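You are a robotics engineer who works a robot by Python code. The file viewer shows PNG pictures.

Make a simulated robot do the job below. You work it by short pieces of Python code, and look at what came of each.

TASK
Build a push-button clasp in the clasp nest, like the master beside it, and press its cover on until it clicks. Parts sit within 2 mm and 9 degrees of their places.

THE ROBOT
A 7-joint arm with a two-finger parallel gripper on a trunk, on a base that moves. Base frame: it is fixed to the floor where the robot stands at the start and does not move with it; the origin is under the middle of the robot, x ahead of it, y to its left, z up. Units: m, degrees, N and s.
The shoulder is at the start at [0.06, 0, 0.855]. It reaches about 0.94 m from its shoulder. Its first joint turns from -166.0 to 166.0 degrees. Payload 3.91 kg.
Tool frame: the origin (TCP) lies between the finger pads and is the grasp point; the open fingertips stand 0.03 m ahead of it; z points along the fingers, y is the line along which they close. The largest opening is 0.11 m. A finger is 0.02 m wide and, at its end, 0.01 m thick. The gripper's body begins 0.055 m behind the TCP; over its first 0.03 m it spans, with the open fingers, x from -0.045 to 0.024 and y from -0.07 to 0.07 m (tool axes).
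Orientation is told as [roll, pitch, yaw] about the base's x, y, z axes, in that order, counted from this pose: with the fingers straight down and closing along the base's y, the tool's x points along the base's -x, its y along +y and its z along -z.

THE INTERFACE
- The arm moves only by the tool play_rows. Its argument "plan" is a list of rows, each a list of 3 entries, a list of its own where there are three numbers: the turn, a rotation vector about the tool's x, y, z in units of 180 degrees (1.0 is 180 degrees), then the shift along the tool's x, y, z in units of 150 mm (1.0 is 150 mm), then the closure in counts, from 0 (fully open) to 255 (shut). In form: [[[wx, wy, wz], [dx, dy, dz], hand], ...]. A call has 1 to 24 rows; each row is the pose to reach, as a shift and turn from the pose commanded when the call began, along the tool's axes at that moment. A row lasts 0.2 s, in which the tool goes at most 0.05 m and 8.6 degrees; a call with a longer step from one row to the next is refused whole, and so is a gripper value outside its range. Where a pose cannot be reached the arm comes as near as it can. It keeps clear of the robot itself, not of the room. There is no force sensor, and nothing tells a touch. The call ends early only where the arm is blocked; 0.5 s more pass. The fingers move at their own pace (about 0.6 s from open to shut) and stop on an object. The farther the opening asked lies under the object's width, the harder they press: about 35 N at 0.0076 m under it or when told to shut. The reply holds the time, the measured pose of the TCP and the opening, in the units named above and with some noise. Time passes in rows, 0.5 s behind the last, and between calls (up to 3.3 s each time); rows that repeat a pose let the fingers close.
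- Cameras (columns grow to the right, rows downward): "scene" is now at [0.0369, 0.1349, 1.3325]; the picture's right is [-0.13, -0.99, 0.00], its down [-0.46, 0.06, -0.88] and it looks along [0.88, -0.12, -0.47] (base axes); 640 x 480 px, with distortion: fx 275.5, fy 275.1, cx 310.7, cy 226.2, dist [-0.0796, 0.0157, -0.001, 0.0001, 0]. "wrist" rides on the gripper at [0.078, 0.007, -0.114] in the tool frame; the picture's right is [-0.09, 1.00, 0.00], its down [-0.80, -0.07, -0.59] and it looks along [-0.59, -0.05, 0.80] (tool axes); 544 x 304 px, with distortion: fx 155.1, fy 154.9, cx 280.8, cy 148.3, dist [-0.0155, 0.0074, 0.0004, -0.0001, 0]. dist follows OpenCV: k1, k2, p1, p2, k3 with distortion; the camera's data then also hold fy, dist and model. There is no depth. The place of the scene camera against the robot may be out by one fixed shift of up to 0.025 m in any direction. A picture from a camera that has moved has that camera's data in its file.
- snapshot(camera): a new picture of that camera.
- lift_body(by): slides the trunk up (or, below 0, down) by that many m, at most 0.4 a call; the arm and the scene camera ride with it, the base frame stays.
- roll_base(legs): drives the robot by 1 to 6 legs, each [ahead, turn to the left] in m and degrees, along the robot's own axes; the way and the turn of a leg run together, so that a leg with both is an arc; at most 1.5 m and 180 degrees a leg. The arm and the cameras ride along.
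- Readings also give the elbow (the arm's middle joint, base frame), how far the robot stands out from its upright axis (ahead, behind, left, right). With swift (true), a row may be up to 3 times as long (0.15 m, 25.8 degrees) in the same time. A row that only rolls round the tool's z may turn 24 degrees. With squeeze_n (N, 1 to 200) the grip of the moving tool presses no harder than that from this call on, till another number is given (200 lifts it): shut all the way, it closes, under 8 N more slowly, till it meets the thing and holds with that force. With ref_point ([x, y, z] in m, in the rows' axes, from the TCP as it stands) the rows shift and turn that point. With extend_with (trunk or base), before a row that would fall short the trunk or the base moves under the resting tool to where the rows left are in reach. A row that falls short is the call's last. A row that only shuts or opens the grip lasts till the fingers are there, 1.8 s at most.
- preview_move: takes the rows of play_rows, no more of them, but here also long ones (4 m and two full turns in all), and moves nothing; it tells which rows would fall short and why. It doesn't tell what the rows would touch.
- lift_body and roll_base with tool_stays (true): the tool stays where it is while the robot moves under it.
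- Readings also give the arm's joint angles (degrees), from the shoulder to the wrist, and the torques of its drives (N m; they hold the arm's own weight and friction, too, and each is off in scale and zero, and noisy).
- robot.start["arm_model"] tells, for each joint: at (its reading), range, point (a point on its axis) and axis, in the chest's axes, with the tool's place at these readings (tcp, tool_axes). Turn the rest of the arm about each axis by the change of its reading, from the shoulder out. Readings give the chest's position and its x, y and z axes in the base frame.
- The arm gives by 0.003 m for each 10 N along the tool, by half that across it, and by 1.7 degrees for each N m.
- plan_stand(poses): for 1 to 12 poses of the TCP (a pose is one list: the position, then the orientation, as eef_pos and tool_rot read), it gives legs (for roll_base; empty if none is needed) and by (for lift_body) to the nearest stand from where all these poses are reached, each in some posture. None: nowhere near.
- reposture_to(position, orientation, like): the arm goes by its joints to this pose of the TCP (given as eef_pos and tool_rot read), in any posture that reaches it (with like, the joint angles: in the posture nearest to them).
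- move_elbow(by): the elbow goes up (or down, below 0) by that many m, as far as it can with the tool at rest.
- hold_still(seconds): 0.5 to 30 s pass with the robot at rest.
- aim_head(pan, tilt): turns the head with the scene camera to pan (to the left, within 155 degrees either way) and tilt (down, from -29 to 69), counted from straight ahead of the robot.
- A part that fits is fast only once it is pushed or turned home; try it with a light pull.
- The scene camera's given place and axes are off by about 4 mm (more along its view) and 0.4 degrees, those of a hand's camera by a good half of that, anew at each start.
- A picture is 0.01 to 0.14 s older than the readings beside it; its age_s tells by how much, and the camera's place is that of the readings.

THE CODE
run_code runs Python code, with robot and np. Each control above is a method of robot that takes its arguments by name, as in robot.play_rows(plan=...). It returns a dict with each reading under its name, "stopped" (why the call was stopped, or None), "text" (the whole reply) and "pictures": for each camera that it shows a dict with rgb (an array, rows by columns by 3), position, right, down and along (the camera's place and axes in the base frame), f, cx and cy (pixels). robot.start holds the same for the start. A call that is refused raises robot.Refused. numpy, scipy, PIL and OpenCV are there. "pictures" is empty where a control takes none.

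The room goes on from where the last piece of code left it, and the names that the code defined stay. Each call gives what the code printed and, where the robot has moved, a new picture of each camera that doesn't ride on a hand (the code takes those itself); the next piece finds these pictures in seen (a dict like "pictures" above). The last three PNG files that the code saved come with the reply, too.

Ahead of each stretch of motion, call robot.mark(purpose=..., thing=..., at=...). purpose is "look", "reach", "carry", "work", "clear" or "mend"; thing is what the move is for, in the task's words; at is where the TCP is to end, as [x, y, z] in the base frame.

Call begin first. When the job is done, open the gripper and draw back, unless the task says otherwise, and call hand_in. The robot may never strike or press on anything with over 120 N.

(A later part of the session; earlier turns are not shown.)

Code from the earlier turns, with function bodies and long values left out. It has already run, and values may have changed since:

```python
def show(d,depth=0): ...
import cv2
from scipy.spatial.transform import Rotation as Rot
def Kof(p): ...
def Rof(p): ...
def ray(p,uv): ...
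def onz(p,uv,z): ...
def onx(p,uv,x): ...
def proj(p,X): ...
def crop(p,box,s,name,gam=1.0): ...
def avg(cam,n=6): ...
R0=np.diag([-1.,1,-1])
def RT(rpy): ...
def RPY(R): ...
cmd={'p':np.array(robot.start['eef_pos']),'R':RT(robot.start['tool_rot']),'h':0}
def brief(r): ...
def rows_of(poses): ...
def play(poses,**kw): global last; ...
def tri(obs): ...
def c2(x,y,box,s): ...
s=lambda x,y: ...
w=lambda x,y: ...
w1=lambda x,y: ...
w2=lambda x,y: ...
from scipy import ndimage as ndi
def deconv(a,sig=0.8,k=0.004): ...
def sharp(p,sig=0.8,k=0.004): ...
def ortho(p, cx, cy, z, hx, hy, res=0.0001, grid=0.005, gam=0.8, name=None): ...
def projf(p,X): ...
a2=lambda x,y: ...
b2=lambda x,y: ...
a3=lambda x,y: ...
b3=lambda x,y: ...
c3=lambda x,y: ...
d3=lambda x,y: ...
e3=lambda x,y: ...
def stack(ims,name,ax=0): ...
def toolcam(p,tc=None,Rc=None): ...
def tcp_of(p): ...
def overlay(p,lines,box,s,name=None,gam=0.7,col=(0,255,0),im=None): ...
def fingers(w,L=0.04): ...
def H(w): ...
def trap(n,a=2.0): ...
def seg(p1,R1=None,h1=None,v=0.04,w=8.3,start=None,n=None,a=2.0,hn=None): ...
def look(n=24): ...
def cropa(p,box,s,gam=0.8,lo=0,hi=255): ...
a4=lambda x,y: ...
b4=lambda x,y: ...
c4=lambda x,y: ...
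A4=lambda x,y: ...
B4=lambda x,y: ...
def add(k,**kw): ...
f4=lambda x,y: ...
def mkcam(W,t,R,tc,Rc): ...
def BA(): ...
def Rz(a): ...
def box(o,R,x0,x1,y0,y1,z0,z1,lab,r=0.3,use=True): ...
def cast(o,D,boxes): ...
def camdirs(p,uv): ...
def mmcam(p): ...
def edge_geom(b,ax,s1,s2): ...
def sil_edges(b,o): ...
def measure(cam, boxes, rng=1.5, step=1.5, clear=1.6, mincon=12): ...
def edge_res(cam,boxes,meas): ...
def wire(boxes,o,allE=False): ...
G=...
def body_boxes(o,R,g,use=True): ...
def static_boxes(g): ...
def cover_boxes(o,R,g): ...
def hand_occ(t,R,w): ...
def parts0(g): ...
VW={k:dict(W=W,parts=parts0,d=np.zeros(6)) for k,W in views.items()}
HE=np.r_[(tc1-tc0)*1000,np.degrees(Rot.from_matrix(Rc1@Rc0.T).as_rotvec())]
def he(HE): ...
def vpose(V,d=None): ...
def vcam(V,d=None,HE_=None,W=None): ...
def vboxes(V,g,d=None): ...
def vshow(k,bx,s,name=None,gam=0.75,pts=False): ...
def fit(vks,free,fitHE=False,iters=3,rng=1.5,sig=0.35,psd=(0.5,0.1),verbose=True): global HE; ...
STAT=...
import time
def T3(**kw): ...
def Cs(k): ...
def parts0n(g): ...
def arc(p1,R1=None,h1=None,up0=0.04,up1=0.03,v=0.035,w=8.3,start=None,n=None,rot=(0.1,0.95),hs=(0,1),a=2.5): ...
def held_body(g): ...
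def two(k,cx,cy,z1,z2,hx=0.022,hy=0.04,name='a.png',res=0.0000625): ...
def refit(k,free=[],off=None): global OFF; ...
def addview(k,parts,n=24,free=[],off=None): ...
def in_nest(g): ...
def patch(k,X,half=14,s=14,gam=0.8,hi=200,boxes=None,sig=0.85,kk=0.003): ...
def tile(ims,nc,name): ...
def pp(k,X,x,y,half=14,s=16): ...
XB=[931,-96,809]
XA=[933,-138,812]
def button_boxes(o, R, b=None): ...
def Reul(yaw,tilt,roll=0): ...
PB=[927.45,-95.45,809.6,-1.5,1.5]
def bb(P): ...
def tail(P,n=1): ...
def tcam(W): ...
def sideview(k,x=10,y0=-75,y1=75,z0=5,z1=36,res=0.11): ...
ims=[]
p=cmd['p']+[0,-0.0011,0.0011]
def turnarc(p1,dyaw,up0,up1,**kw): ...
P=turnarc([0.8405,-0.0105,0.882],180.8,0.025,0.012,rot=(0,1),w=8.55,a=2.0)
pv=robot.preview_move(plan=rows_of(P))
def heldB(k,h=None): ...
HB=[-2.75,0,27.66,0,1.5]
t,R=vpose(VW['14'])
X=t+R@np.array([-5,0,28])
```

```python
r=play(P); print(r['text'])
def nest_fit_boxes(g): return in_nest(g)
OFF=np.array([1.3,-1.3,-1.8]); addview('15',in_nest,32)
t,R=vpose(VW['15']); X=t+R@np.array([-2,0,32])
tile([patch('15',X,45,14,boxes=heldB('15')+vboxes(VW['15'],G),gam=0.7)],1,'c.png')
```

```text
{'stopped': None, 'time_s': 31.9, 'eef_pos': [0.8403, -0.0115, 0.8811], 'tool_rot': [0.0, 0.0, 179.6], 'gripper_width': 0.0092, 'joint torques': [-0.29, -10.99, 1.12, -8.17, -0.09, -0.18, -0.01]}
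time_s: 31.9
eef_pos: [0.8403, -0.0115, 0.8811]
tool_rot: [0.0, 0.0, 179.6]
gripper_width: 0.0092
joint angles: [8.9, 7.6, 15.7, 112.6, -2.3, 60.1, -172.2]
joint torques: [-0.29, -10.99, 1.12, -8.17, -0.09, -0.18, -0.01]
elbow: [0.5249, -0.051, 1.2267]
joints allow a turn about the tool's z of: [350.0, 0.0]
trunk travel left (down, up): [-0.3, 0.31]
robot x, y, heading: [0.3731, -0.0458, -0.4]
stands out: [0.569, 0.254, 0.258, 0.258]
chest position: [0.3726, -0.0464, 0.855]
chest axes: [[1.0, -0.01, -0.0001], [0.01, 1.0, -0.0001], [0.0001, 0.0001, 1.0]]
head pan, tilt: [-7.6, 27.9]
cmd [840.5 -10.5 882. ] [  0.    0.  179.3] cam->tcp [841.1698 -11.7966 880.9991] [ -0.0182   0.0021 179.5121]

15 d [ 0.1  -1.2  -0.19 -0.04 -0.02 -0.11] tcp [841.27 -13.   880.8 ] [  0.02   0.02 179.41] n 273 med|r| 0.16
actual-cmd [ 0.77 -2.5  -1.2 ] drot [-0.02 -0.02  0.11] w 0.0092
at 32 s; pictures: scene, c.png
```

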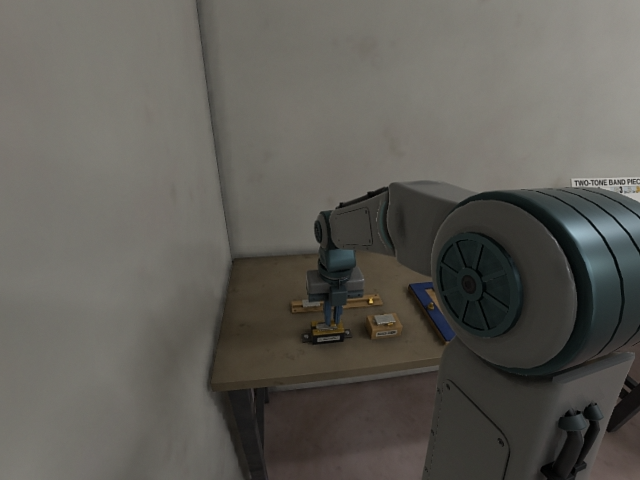

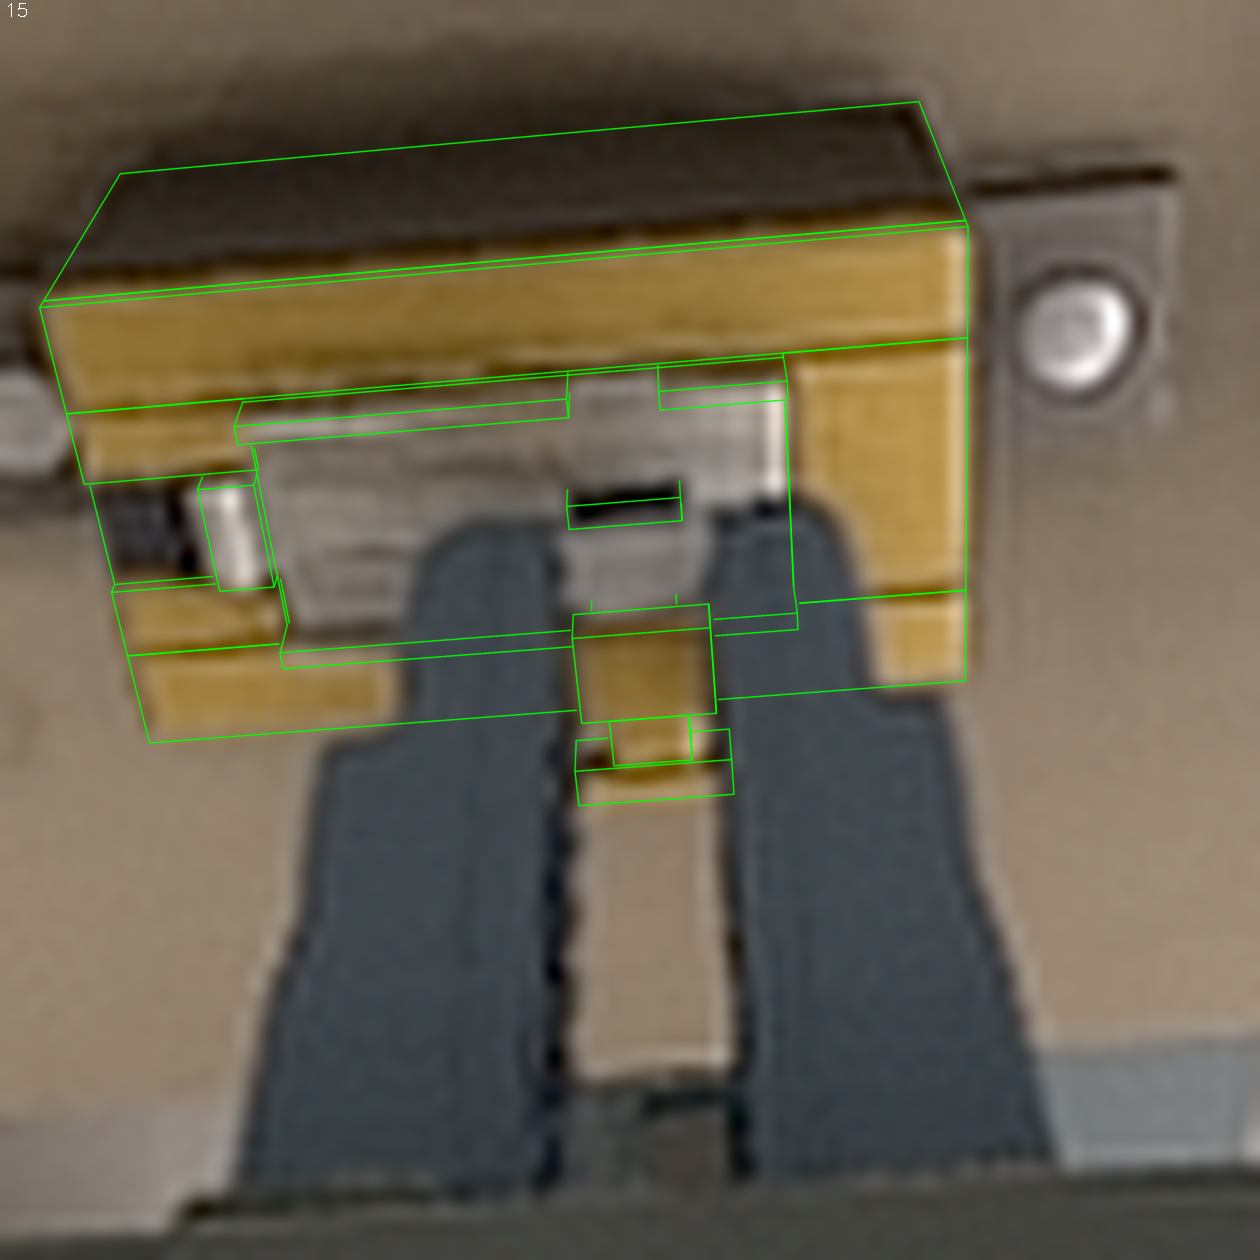

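```python
V=VW['15']; B=vboxes(V,G)
for m,rr in zip(V['meas'],edge_res(vcam(V),B,V['meas'])): print(m['bi'],B[m['bi']]['lab'],m['e'],len(rr),'%.2f %.2f'%(np.median(rr),rr.std()))
t_=time.time()
fit(['2','3','4','5','7','8','12','14','15'],STAT+['kx','ky','kz','kpsi'],True,iters=2,psd=(0.9,0.06))
print(time.time()-t_)
for m,rr in zip(V['meas'],edge_res(vcam(V),vboxes(V,G),V['meas'])): print(m['bi'],B[m['bi']]['lab'],m['e'],len(rr),'%.2f %.2f'%(np.median(rr),rr.std()))
vshow('15',(190,0,480,170),4.8,'a.png',pts=True)
```

```text
3 yel (1, -1, 1) 16 -0.23 0.75
3 yel (1, 1, -1) 45 0.37 0.17
4 yel (0, 1, 1) 4 -0.38 0.46
4 yel (1, -1, 1) 7 -0.57 0.86
4 yel (1, 1, -1) 5 -0.26 0.30
5 yel (0, -1, 1) 5 0.14 0.04
5 yel (0, 1, -1) 5 -0.03 0.35
6 yel (0, -1, -1) 1 -1.08 0.00
6 yel (1, -1, 1) 7 -0.08 0.68
7 yel (0, -1, -1) 1 0.03 0.00
7 yel (0, 1, 1) 2 0.31 0.23
7 yel (1, 1, -1) 4 -0.09 0.45
8 wood (0, -1, 1) 27 -0.09 0.08
8 wood (1, -1, 1) 35 -0.00 0.11
9 steel (0, -1, 1) 14 0.08 0.06
9 steel (0, 1, -1) 5 -0.20 0.05
9 steel (1, -1, 1) 15 0.00 0.13
9 steel (1, 1, -1) 15 -0.01 0.15
12 wood (0, -1, 1) 2 -0.19 0.04
12 wood (0, 1, 1) 9 0.08 0.10
13 ridge (0, 1, 1) 4 0.08 0.00
13 ridge (1, 1, 1) 3 -0.16 0.03
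21 steel (0, -1, -1) 6 -0.07 0.08
21 steel (0, 1, 1) 9 0.08 0.17
21 steel (1, -1, -1) 27 0.18 0.07
psi=-0.89(0.16), nx=844.31(0.35), ny=-3.61(0.44), nz=832.59(0.67), rim=1.33(0.25), ax=19.47(0.11), ay=34.99(0.17), px=10.86(0.09), py=20.99(0.13), nn=4.85(0.08), mx=842.61(0.39), my=-137.87(0.43), mz=832.42(0.71), mbx=21.66(0.15), mby=35.83(0.20), cx=842.65(0.38), cy=-137.84(0.42), cz=840.38(0.65), chx=12.00(0.07), chy=21.95(0.10), rx=943.15(0.44), ry=-49.79(0.38), rpsi=-0.70(0.15), rz=805.86(0.78), rhx=19.89(0.14), rhy=119.59(0.51), gx=-0.00(0.30), gz=814.11(0.75), ghx=4.49(0.34), ghy=115.77(0.51), kx=943.99(0.46), ky=19.02(0.55), kz=815.30(0.74), kpsi=-0.78(0.40)
2 d [-0.59  0.92 -0.47  0.    0.02  0.01] tcp [ 833.49 -123.45  932.08] [-0.37 -0.13 -1.47] n 445 med|r| 0.20
3 d [-0.17  0.7   0.55 -0.03  0.01 -0.  ] tcp [927.64 -86.03 881.92] [-0.3  -0.11 -1.46] n 433 med|r| 0.10
4 d [-0.32  0.56  0.69  0.01  0.    0.  ] tcp [940.73 -49.27 866.44] [ 0.21 -0.07 88.77] n 485 med|r| 0.13
5 d [-0.23  0.61 -0.02  0.   -0.01  0.01] tcp [944.08 -47.01 846.72] [-0.03 -0.03 88.79] n 346 med|r| 0.12
7 d [ 0.62 -0.09 -0.35  0.01 -0.01 -0.01] tcp [843.57  -2.17 870.79] [-0.02  0.03 89.16] n 288 med|r| 0.10
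8 d [-0.49 -1.79 -0.66  0.01  0.03  0.  ] tcp [844.68  -1.31 868.05] [ 0.15  0.05 89.18] n 290 med|r| 0.14
12 d [ 0.21  0.7  -0.23  0.01 -0.    0.01] tcp [923.72 -93.96 836.33] [ 0.01  0.1  -1.35] n 449 med|r| 0.10
14 d [ 0.8  -1.11  0.54 -0.01 -0.01  0.04] tcp [920.21 -94.06 859.99] [ 0.02  0.09 -1.38] n 455 med|r| 0.10
15 d [ 0.17 -0.52 -0.07 -0.02 -0.02 -0.08] tcp [841.34 -12.32 880.93] [ -0.     0.02 179.44] n 270 med|r| 0.13
HE [-0.303  -1.6084  0.3286  0.019  -0.0381  0.0782] [0.2819 0.2772 0.4252 0.0501 0.0627 0.1402]
51.15959620475769
3 yel (1, -1, 1) 18 -0.28 0.67
3 yel (1, 1, -1) 44 0.39 0.13
4 yel (0, 1, 1) 3 -0.49 0.53
4 yel (1, -1, 1) 5 -0.34 0.83
4 yel (1, 1, -1) 5 -0.04 0.36
5 yel (0, -1, 1) 5 0.26 0.00
5 yel (0, 1, -1) 3 -0.01 0.05
6 yel (0, -1, -1) 2 -0.88 0.06
6 yel (1, -1, 1) 7 0.04 0.68
7 yel (0, -1, -1) 1 0.06 0.00
7 yel (0, 1, 1) 2 0.32 0.34
7 yel (1, 1, -1) 4 -0.23 0.43
8 wood (0, -1, 1) 27 -0.00 0.07
8 wood (1, -1, 1) 34 0.00 0.15
9 steel (0, -1, 1) 14 0.05 0.06
9 steel (0, 1, -1) 5 -0.12 0.04
9 steel (1, -1, 1) 15 -0.00 0.12
9 steel (1, 1, -1) 15 0.09 0.13
12 wood (0, -1, 1) 3 -0.06 0.04
12 wood (0, 1, 1) 9 -0.00 0.11
13 ridge (0, 1, 1) 4 0.08 0.00
13 ridge (1, 1, 1) 3 -0.17 0.00
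21 steel (0, -1, -1) 6 0.00 0.08
21 steel (0, 1, 1) 9 0.06 0.16
21 steel (1, -1, -1) 27 0.20 0.08
at 32 s; pictures: a.png
```

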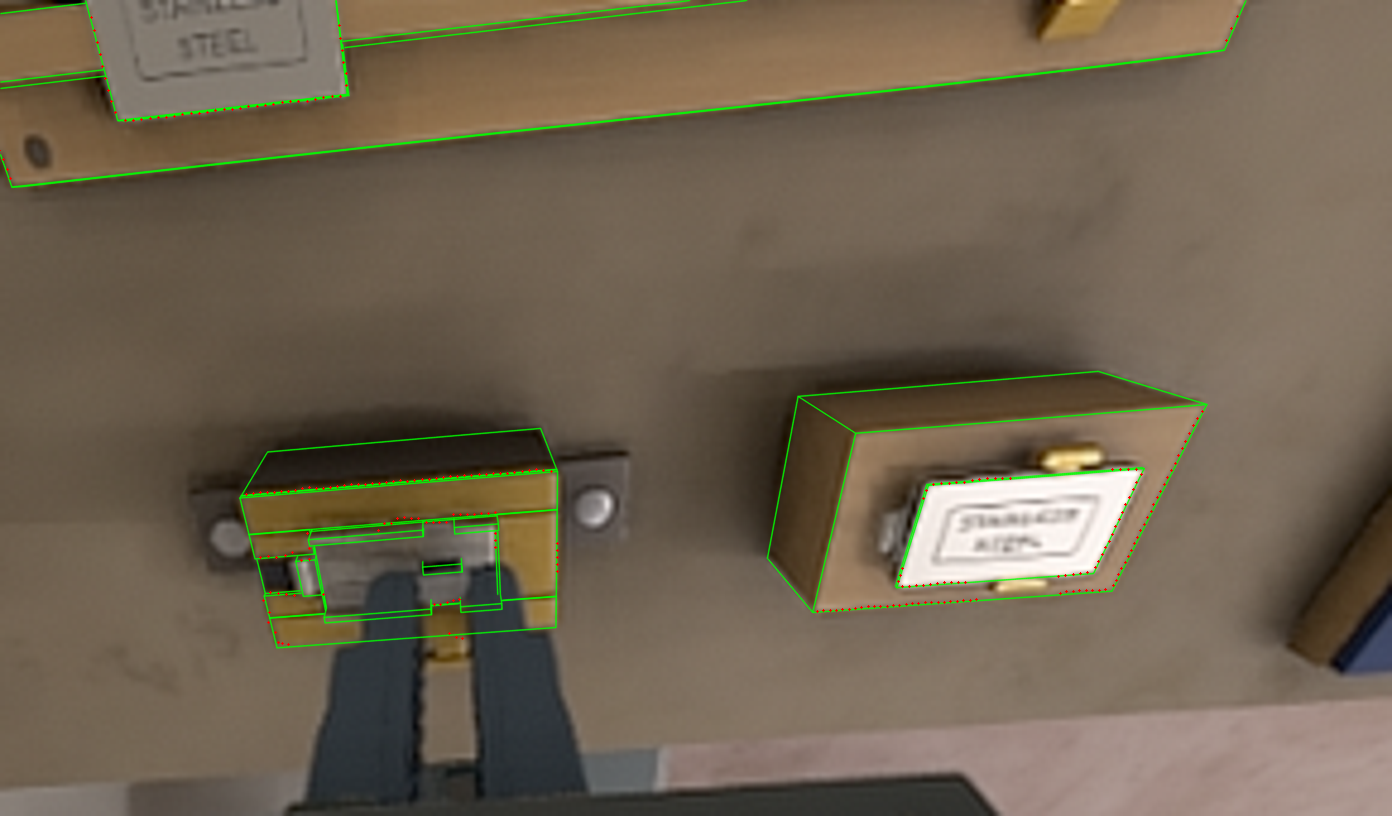

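```python
VW['10']['d'][1]+=0.6; fit(['10'],[],False,iters=2,psd=(2,1.0))
VW['9']['d'][1]+=0.6; fit(['9'],[],False,iters=2,psd=(1.3,.07))
def O(k,z,cx=0.844,cy=-0.008,hx=0.014,hy=0.022,res=0.0000667,g=0.002,gam=0.8):
    im=ortho(Cs(k),cx,cy,z/1000,hx,hy,res,grid=g,gam=gam); cv2.putText(im,'%s z=%.1f'%(k,z),(40,im.shape[0]-8),0,0.6,(255,255,255),1); return im
tile([O('10',837.4,g=.004),O('15',837.4,g=.004),O('9',837.4,g=.004),O('14',837.4,g=.004),O('15',880.93-27.66,cx=0.838,g=.004),O('12',837.4,g=.004)],2,'a.png')
```

```text
10 d [ 0.29 -0.3   0.22  0.1   0.01  0.79] tcp [907.51 -31.01 875.77] [0.01 0.2  0.18] n 521 med|r| 0.14

9 d [-0.27  0.12  0.23  0.03  0.02  0.01] tcp [844.51  -1.18 864.63] [ 0.04  0.11 89.19] n 306 med|r| 0.13
at 32 s; pictures: a.png
```

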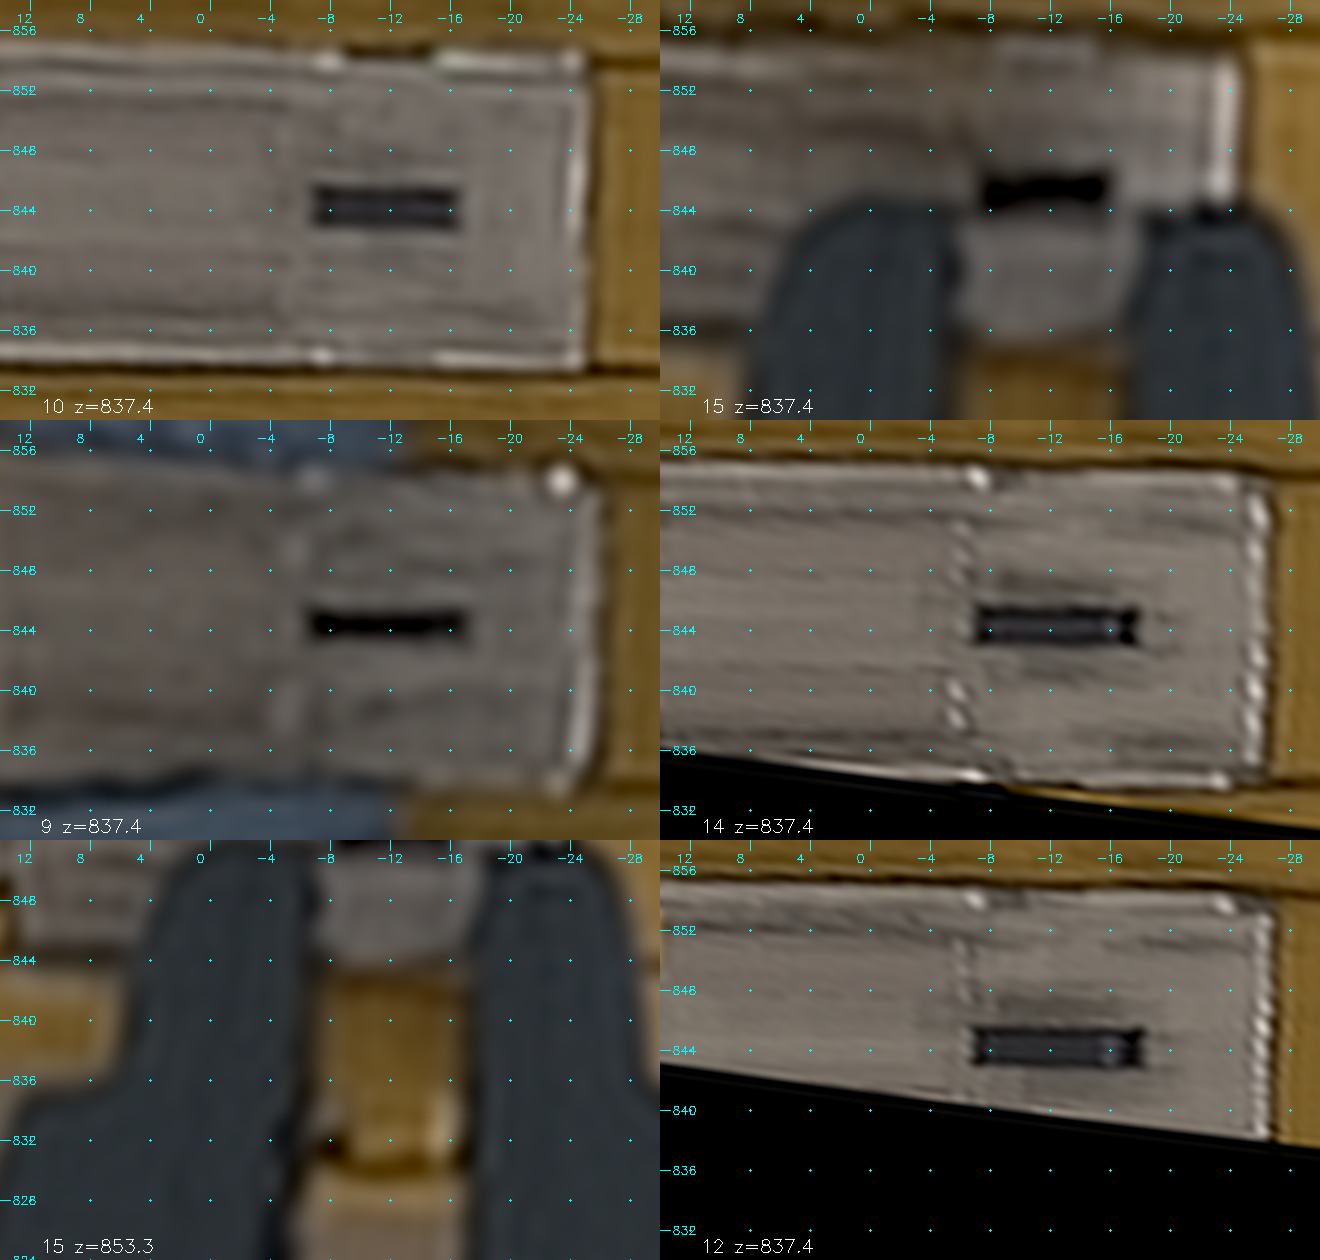

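```python
G.update(ix=844.3,iy=-3.7,ipsi=-0.8,bw=1.1,bnw=3.3,bn=-8.0)
def in_nestB(g):
    B=in_nest(g); t,R=g['_t'],g['_R']
    return B+[box(t,R,-16,3,-7,7,26,33,'occ',0,False)]
VW['15']['parts']=in_nestB
r=play(seg(cmd['p']+[0.0001,0.0003,-0.0088],None,n=3))
OFF=np.array([0.84,-1.6,-1.2]); addview('16',in_nestB,32)
t,R=vpose(VW['16']); X=t+R@np.array([-2,0,30])
tile([patch('16',X,22,15,boxes=heldB('16')+vboxes(VW['16'],G),gam=0.7),patch('16',X,22,15,gam=0.7)],2,'c.png')
```

```text
{'stopped': None, 'time_s': 32.9, 'eef_pos': [0.8416, -0.0121, 0.8727], 'tool_rot': [0.0, 0.0, 179.5], 'gripper_width': 0.0092, 'joint torques': [-0.68, -10.84, 1.2, -8.09, -0.08, -0.17, 0.04]}
cmd [840.6 -10.2 873.2] [  0.    0.  179.3] cam->tcp [840.7818 -12.4331 871.5467] [ -0.0225   0.045  179.3176]

16 d [ 0.73  0.47  0.59  0.01 -0.02  0.06] tcp [841.51 -11.97 872.14] [ -0.03   0.06 179.38] n 259 med|r| 0.16
actual-cmd [ 0.91 -1.77 -1.06] drot [ 0.03 -0.06  0.08] w 0.0092
at 33 s; pictures: scene, c.png
```

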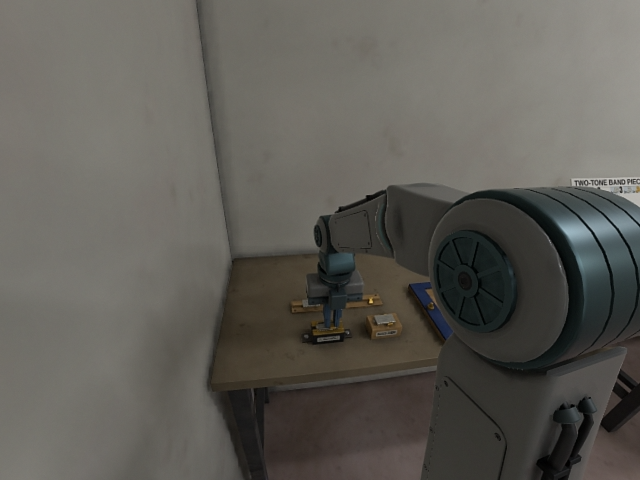

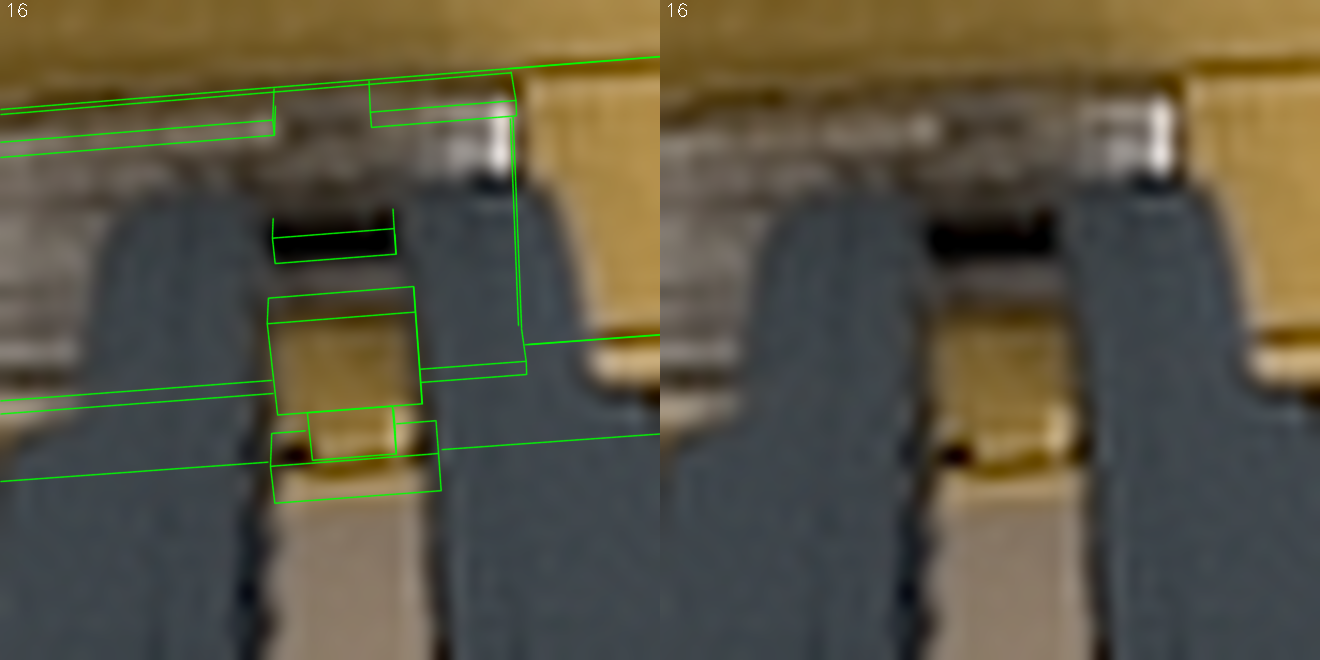

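```python
HB[1]=0.17
p=cmd['p']
r=play([(p+[0,0.00045,-0.0007],cmd['R'],255),(p+[0,0.00045,-0.002],cmd['R'],255),(p+[0,0.00045,-0.0032],cmd['R'],255)])
addview('17',in_nestB,32)
t,R=vpose(VW['17']); X=t+R@np.array([-2,0,30])
tile([patch('17',X,22,15,boxes=heldB('17')+vboxes(VW['17'],G),gam=0.7),patch('17',X,22,15,gam=0.7)],2,'c.png')
```

```text
{'stopped': None, 'time_s': 33.8, 'eef_pos': [0.8406, -0.0114, 0.8691], 'tool_rot': [0.0, 0.0, 179.5], 'gripper_width': 0.0091, 'joint torques': [-0.57, -10.11, 0.97, -8.11, -0.08, -0.05, -0.06]}
cmd [840.6   -9.75 870.  ] [  0.    0.  179.3] cam->tcp [840.7831 -11.7146 869.399 ] [ -0.0039   0.0006 179.3495]

17 d [-0.15  0.05  0.12  0.01 -0.02  0.04] tcp [840.63 -11.66 869.52] [ -0.02   0.02 179.39] n 248 med|r| 0.14
actual-cmd [ 0.03 -1.91 -0.48] drot [ 0.02 -0.02  0.09] w 0.0091
at 34 s; pictures: scene, c.png
```

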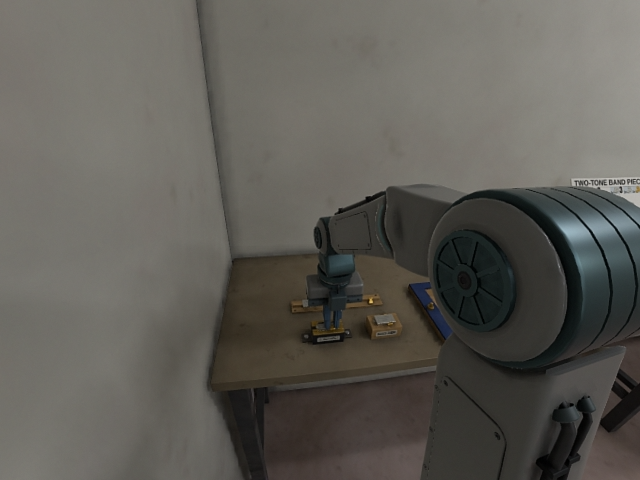

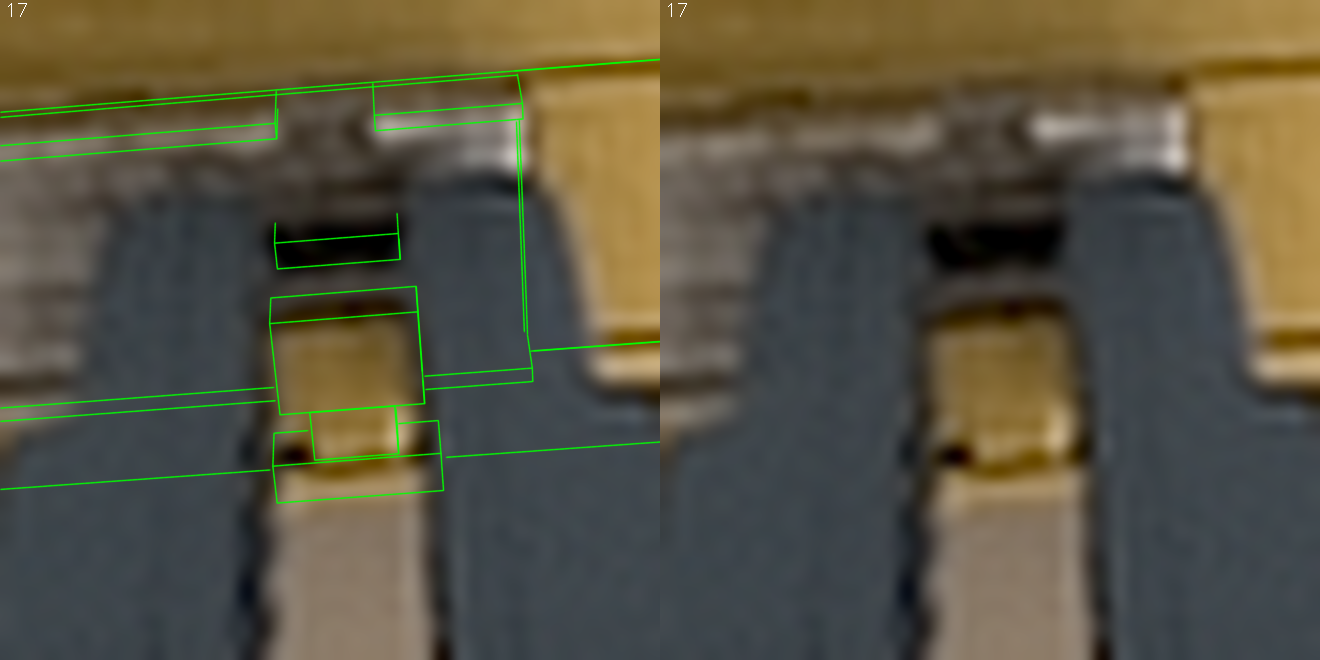

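```python
p=cmd['p']
r=play([(p+[0.0006,0.0001,0.0],cmd['R'],255),(p+[0.0006,0.0001,-0.0003],cmd['R'],255)])
addview('18',in_nestB,32)
t,R=vpose(VW['18']); X=t+R@np.array([-2,0,30])
tile([patch('18',X,22,15,boxes=heldB('18')+vboxes(VW['18'],G),gam=0.7),patch('18',X,22,15,gam=0.7)],2,'c.png')
```

```text
{'stopped': None, 'time_s': 34.3, 'eef_pos': [0.8409, -0.0114, 0.8691], 'tool_rot': [0.0, -0.1, 179.5], 'gripper_width': 0.0091, 'joint torques': [-0.55, -9.74, 1.11, -8.08, -0.17, -0.48, -0.03]}
cmd [841.2   -9.65 869.7 ] [  0.    0.  179.3] cam->tcp [841.0415 -11.7998 869.4048] [ -0.0124  -0.071  179.3553]

18 d [-0.09  0.03 -0.4   0.03 -0.03  0.07] tcp [840.95 -11.77 869.01] [ -0.04  -0.05 179.42] n 246 med|r| 0.17
actual-cmd [-0.25 -2.12 -0.69] drot [0.04 0.04 0.12] w 0.0091
at 34 s; pictures: scene, c.png
```

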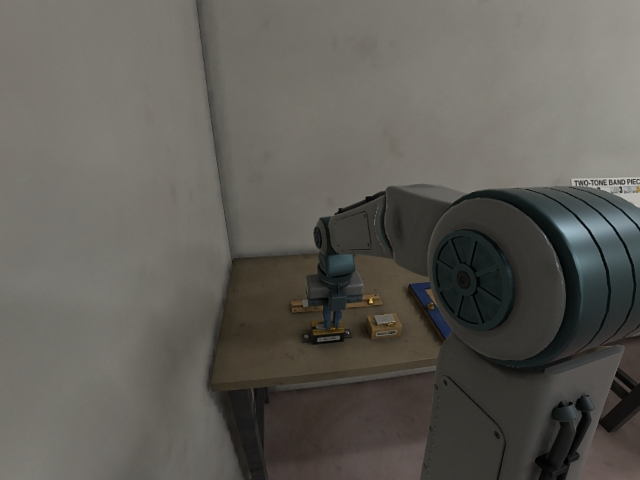

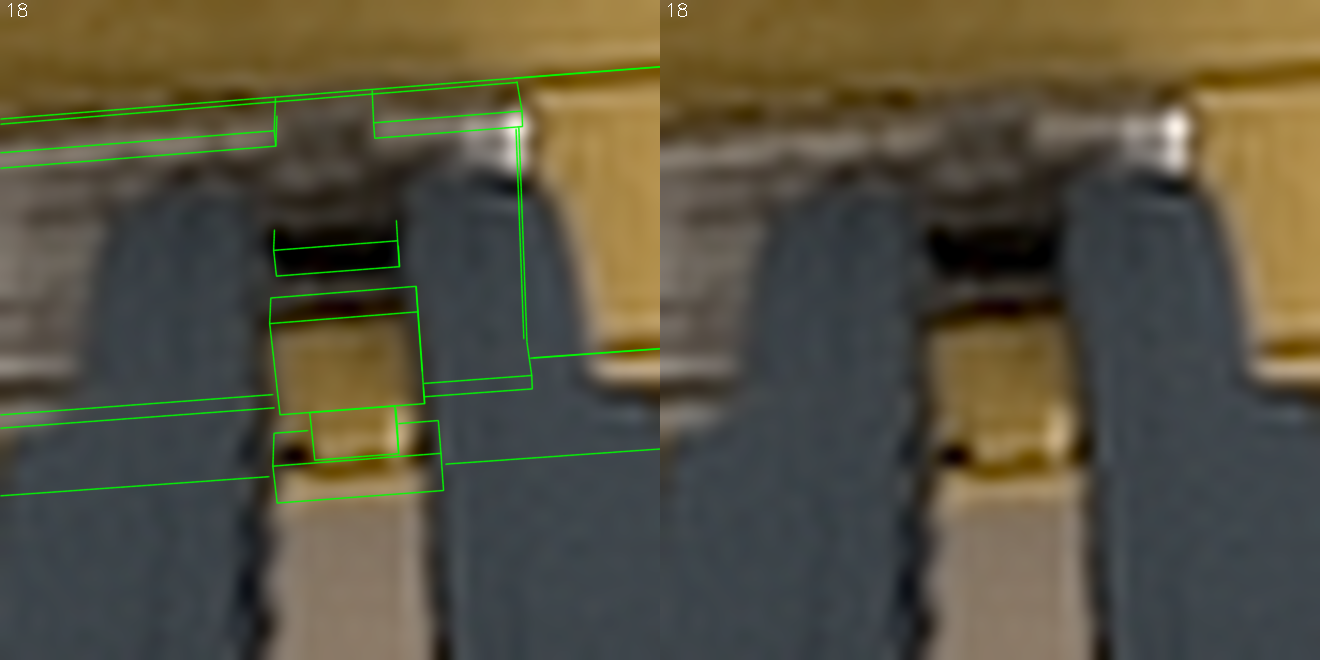

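```python
robot.mark(purpose='clear',thing='first push button',at=[0.841,-0.012,0.882])
p=cmd['p'].copy(); R=cmd['R']
r=play([(p+[0,0,0.0003],R,H(0.015)),(p+[0,0,0.0005],R,H(0.017)),(p+[0,0,0.001],R,H(0.019))]+seg(p+[0,0,0.014],R,H(0.026),n=3,start=(p+[0,0,0.001],R,H(0.019))))
OFF=np.array([1.3,-1.8,-1.5]); addview('19',in_nestB,32)
PB1=[838.7,-11.65,838.0,179.2,0]
X=[841,-11,837]
tile([patch('19',X,22,15,boxes=bb(PB1)+vboxes(VW['19'],G),gam=0.7),patch('19',X,22,15,gam=0.7)],2,'c.png')
```

```text
{'stopped': None, 'time_s': 35.8, 'eef_pos': [0.8418, -0.0113, 0.884], 'tool_rot': [0.0, -0.1, 179.5], 'gripper_width': 0.0262, 'joint torques': [-0.35, -10.87, 1.07, -8.5, -0.04, -0.04, -0.01]}
cmd [841.2   -9.65 883.7 ] [  0.    0.  179.3] cam->tcp [841.5989 -12.196  883.6306] [ -0.0385  -0.093  179.3937]

19 d [ 0.89  0.44 -1.05 -0.03  0.    0.01] tcp [842.49 -11.76 882.58] [ -0.01  -0.1  179.4 ] n 261 med|r| 0.12
actual-cmd [ 1.29 -2.11 -1.12] drot [0.01 0.1  0.1 ] w 0.0262
at 36 s; pictures: scene, c.png
```

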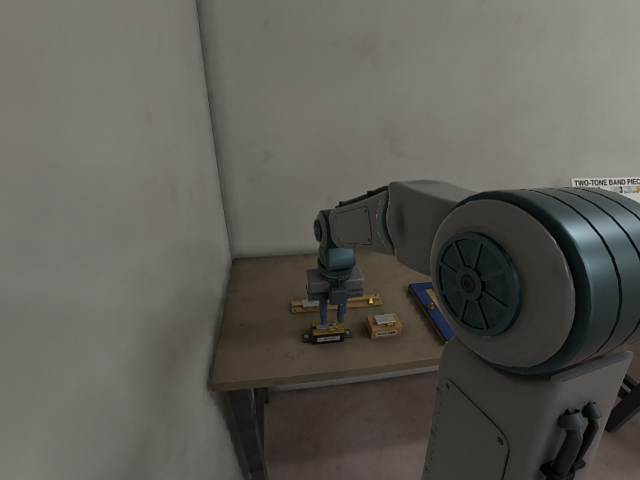

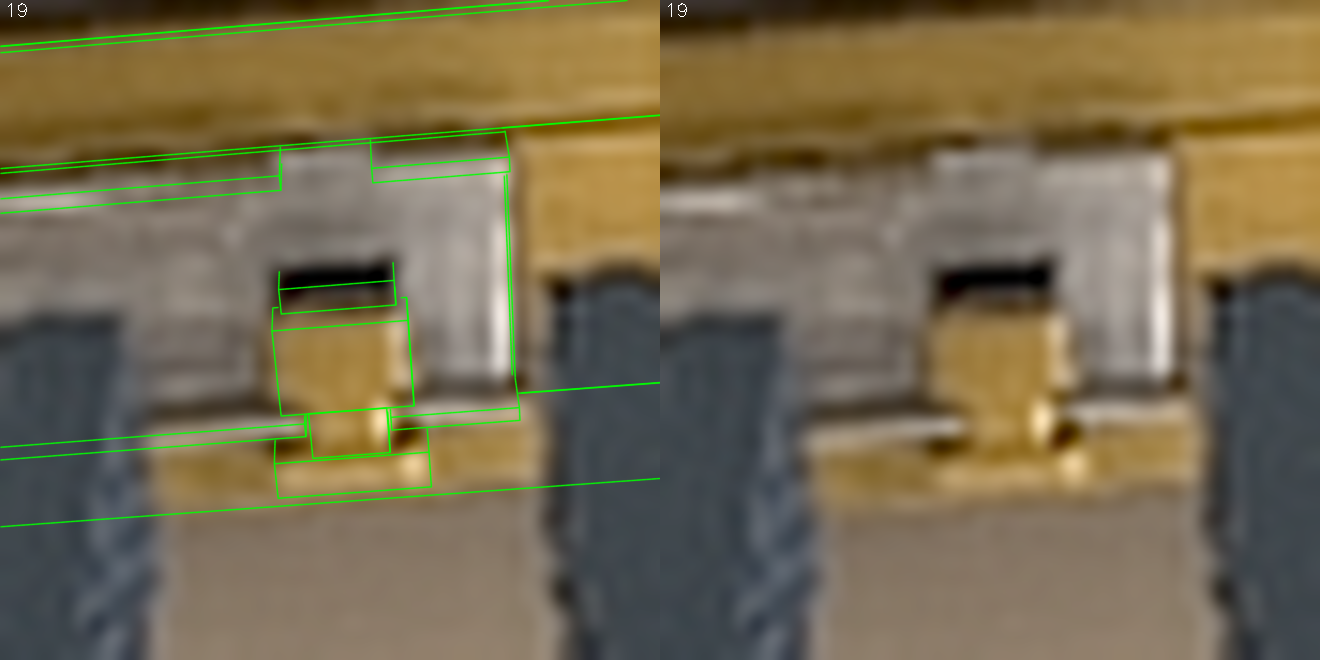

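```python
def arcE(p1,e0,e1,h1=None,up0=0.02,up1=0.02,v=0.035,w=8.5,rot=(0,1),a=2.0,hs=(0,1)):
    p0_,h0=cmd['p'],cmd['h']; h1=h0 if h1 is None else h1; p1=np.array(p1,float); e0=np.array(e0,float);e1=np.array(e1,float)
    u0=np.array([0,0,up0]) if np.ndim(up0)==0 else np.array(up0); u1=np.array([0,0,up1]) if np.ndim(up1)==0 else np.array(up1)
    P=[p0_,p0_+u0,p1+u1,p1]; n=3
    while True:
        o=[]
        for s_ in trap(n,a):
            p=(1-s_)**3*P[0]+3*(1-s_)**2*s_*P[1]+3*(1-s_)*s_**2*P[2]+s_**3*P[3]; q=np.clip((s_-rot[0])/(rot[1]-rot[0]),0,1)
            o.append((p,RT(e0+(e1-e0)*q),h0+(h1-h0)*np.clip((s_-hs[0])/(hs[1]-hs[0]),0,1)))
        pp_=np.array([p0_]+[x[0] for x in o]); RR=[cmd['R']]+[x[1] for x in o]
        if np.linalg.norm(np.diff(pp_,axis=0),axis=1).max()<=v and max(np.degrees(Rot.from_matrix(RR[i].T@RR[i+1]).magnitude()) for i in range(n))<=w: return o
        n+=1
# check first that the later leaning placement is in reach (nothing moves)
Rp=RT([0,38,-0.8]); corner=np.array([849.7+10.2,-11.8,838.0-3.1]); Tp=corner-Rp@np.array([-10,0,30]); print('place TCP',Tp)
pv=robot.preview_move(plan=rows_of([(np.array([0.88,-0.06,0.89]),RT([0,0,90]),200),(np.array([0.9253,-0.137,0.852]),RT([0,-7,-0.7]),200),(Tp/1000+[0,0,0.02],Rp,200),(Tp/1000,Rp,200)])); print(pv['text'])
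P=arcE([0.9235,-0.1348,0.8535],[0,0,179.3],[0,-7,-0.8],H(0.026),0.012,0.035); print(len(P)); print(np.round([p[0]*1000 for p in P],0)[::3])
```

```text
place TCP [870.4887 -11.9479 864.6969]
would fall short: row 2, 3, 4 (row 2: joint 6, 7 at its end (1 is at the shoulder); short by 0.049 m and 133.0 degrees; another posture of the arm reaches the last pose; with extend_with the robot looks for a place from which the rows are in reach)
24
[[ 841.  -10.  884.]
 [ 845.  -16.  888.]
 [ 856.  -32.  889.]
 [ 871.  -55.  888.]
 [ 888.  -81.  885.]
 [ 904. -105.  879.]
 [ 916. -124.  870.]
 [ 923. -134.  858.]]
at 36 s; pictures: scene
```

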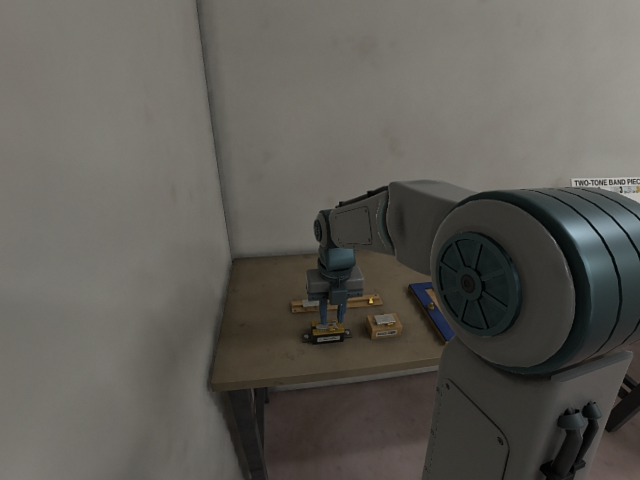

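```python
def rows_of(poses):
    out=[];prev=np.zeros(3)
    for p,R,h in poses:
        w=Rot.from_matrix(cmd['R'].T@R).as_rotvec(); a=np.linalg.norm(w)
        if a>1e-6:
            w2=w*(a-2*np.pi)/a
            if np.linalg.norm(w2-prev)<np.linalg.norm(w-prev): w=w2
        prev=w; d=cmd['R'].T@(np.array(p)-cmd['p'])/0.15
        out.append([[float(x) for x in w/np.pi],[float(x) for x in d],float(h)])
    return out
print(np.round([x[0] for x in rows_of(P)][-3:],3))
print(robot.preview_move(plan=rows_of(P))['text'])
Q=[P[5],P[11],P[17],P[23],(np.array([0.90,-0.08,0.89]),RT([0,15,-0.8]),200),(Tp/1000+[0,0,0.02],Rp,200),(Tp/1000,Rp,200)]
print(np.round([x[0] for x in rows_of(Q)],3))
print(robot.preview_move(plan=rows_of(Q))['text'])
```

```text
[[ 0.056 -0.004  0.954]
 [ 0.06  -0.001  0.987]
 [ 0.061  0.     0.999]]
every row is in reach
[[ 0.003 -0.008  0.227]
 [ 0.015 -0.015  0.5  ]
 [ 0.036 -0.014  0.772]
 [ 0.061  0.     0.999]
 [-0.131 -0.     0.992]
 [-0.326 -0.     0.946]
 [-0.326 -0.     0.946]]
every row is in reach
at 36 s; pictures: scene
```

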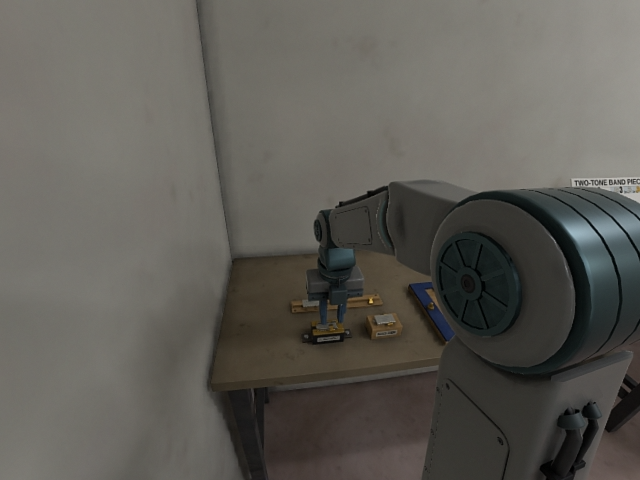

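```python
robot.mark(purpose='reach',thing='second push button',at=[0.9253,-0.137,0.8443])
r=play(P)
def parts1(g):
    I=np.eye(3);z=np.zeros(3)
    return body_boxes(np.array([g['ix'],g['iy'],g['nz']]),Rz(g['ipsi']),g,False)+cover_boxes(np.array([g['kx'],g['ky'],g['kz']]),Rz(g['kpsi']),g)+[box(z,I,922,941,-146,-129,805,818,'occ',0,False),box(z,I,826,862,-19,-4,833,839,'occ',0,False)]
def refit(k,free=[],off=None,rsd=0.07):
    global OFF
    V=VW[k]; vpose(V); c=V['W']['cmd']['p']*1000
    V['d']=np.r_[c+(OFF if off is None else off)-V['t0'],0,0,0]
    fit([k],[],False,iters=1,rng=2.5,psd=(1.3,rsd),verbose=False)
    fit([k],free,False,iters=2,psd=(1.3,rsd))
    t,R=vpose(V); V['off']=t-c; OFF=V['off']; print('actual-cmd',np.round(V['off'],2),'drot',np.round(np.degrees(Rot.from_matrix(R@V['W']['cmd']['R'].T).as_rotvec()),2),'w',V['W']['r']['gripper_width'])
def addview(k,parts,n=24,free=[],off=None,rsd=0.07):
    W,Ws=look(n); VW[k]=dict(W=W,parts=parts,d=np.zeros(6)); refit(k,free,off,rsd)
OFF=np.array([1.7,-2.2,-1.8]); addview('20',parts1,40,rsd=0.5)
PA=[929.45,-137.1,811.05,-0.7,45]
tile([patch('20',XA,22,15,boxes=bb(PA),gam=0.8),patch('20',XA,22,15,gam=0.8),patch('20',[838,-11,837],22,15,boxes=bb(PB1)+vboxes(VW['20'],G)[:-6]),patch('20',[838,-11,837],22,15)],2,'c.png')
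```

```text
{'stopped': None, 'time_s': 41.0, 'eef_pos': [0.9252, -0.1348, 0.8532], 'tool_rot': [-0.2, -6.9, -0.9], 'gripper_width': 0.0262, 'joint torques': [-0.81, -14.46, 0.02, -8.12, -0.11, -0.25, -0.01]}
cmd [ 923.5 -134.8  853.5] [ 0.  -7.  -0.8] cam->tcp [ 925.4615 -135.5976  852.6934] [-0.2537 -6.812  -0.7523]

20 d [ 1.   -0.1  -1.14  0.37 -0.59  0.24] tcp [ 926.46 -135.7   851.55] [ 0.12 -7.4  -0.56] n 405 med|r| 0.17
actual-cmd [ 2.96 -0.9  -1.95] drot [ 0.12 -0.4   0.26] w 0.0262
at 41 s; pictures: scene, c.png
```

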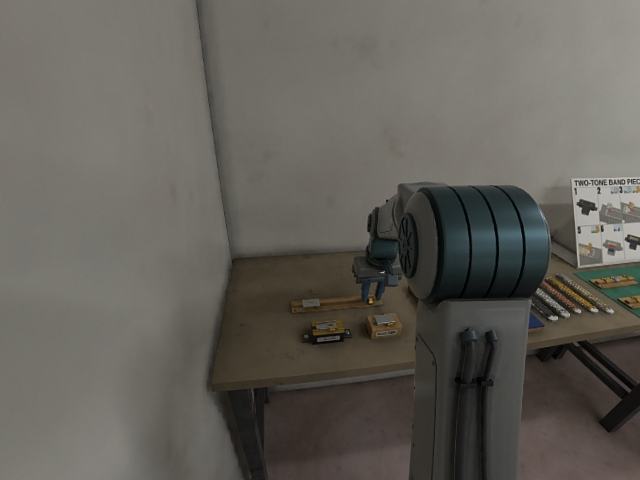

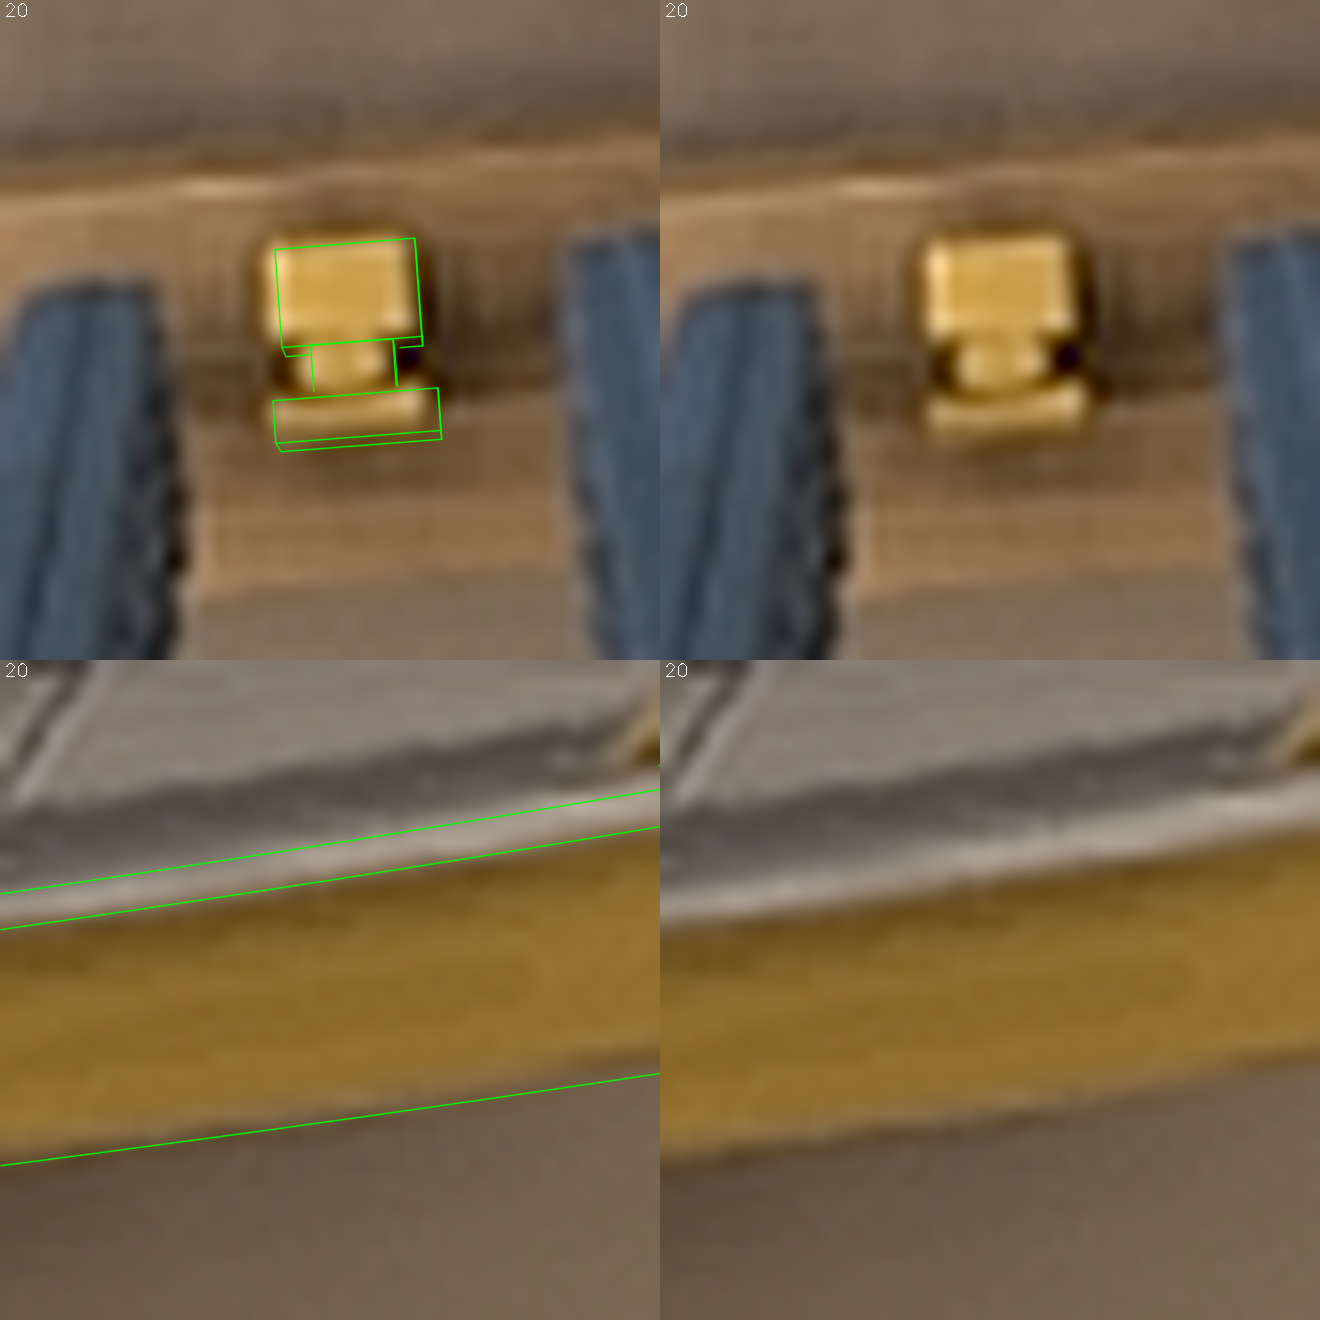

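```python
r=play(seg([0.9235,-0.1355,0.8465],None,H(0.022),n=3))
OFF=np.array([1.5,-2.1,-1.8]); addview('21',parts1,40,rsd=0.1)
def fing(k,w=None):
    t,R=vpose(VW[k]); w=w or VW[k]['W']['r']['gripper_width']*1000+1
    return [box(t,R,-10,10,s_*w/2+.17,s_*(w/2+9)+.17,15,30,'finger',0,False) for s_ in(-1,1)]
tile([patch('21',XA,22,15,boxes=bb(PA)+fing('21'),gam=0.8),patch('21',XA,22,15,gam=0.8)],2,'c.png')
```

```text
{'stopped': None, 'time_s': 42.6, 'eef_pos': [0.9257, -0.1348, 0.8457], 'tool_rot': [-0.1, -6.7, -0.7], 'gripper_width': 0.0235, 'joint torques': [-0.71, -14.73, -0.08, -8.3, -0.07, -0.21, -0.01]}
cmd [ 923.5 -135.5  846.5] [ 0.  -7.  -0.8] cam->tcp [ 925.7897 -135.0441  846.0066] [-0.1963 -6.8244 -0.7263]

21 d [ 0.11 -0.44 -0.72  0.03 -0.04  0.06] tcp [ 925.9  -135.49  845.29] [-0.16 -6.86 -0.67] n 393 med|r| 0.10
actual-cmd [ 2.4   0.01 -1.21] drot [-0.16  0.14  0.11] w 0.0235
at 43 s; pictures: scene, c.png
```

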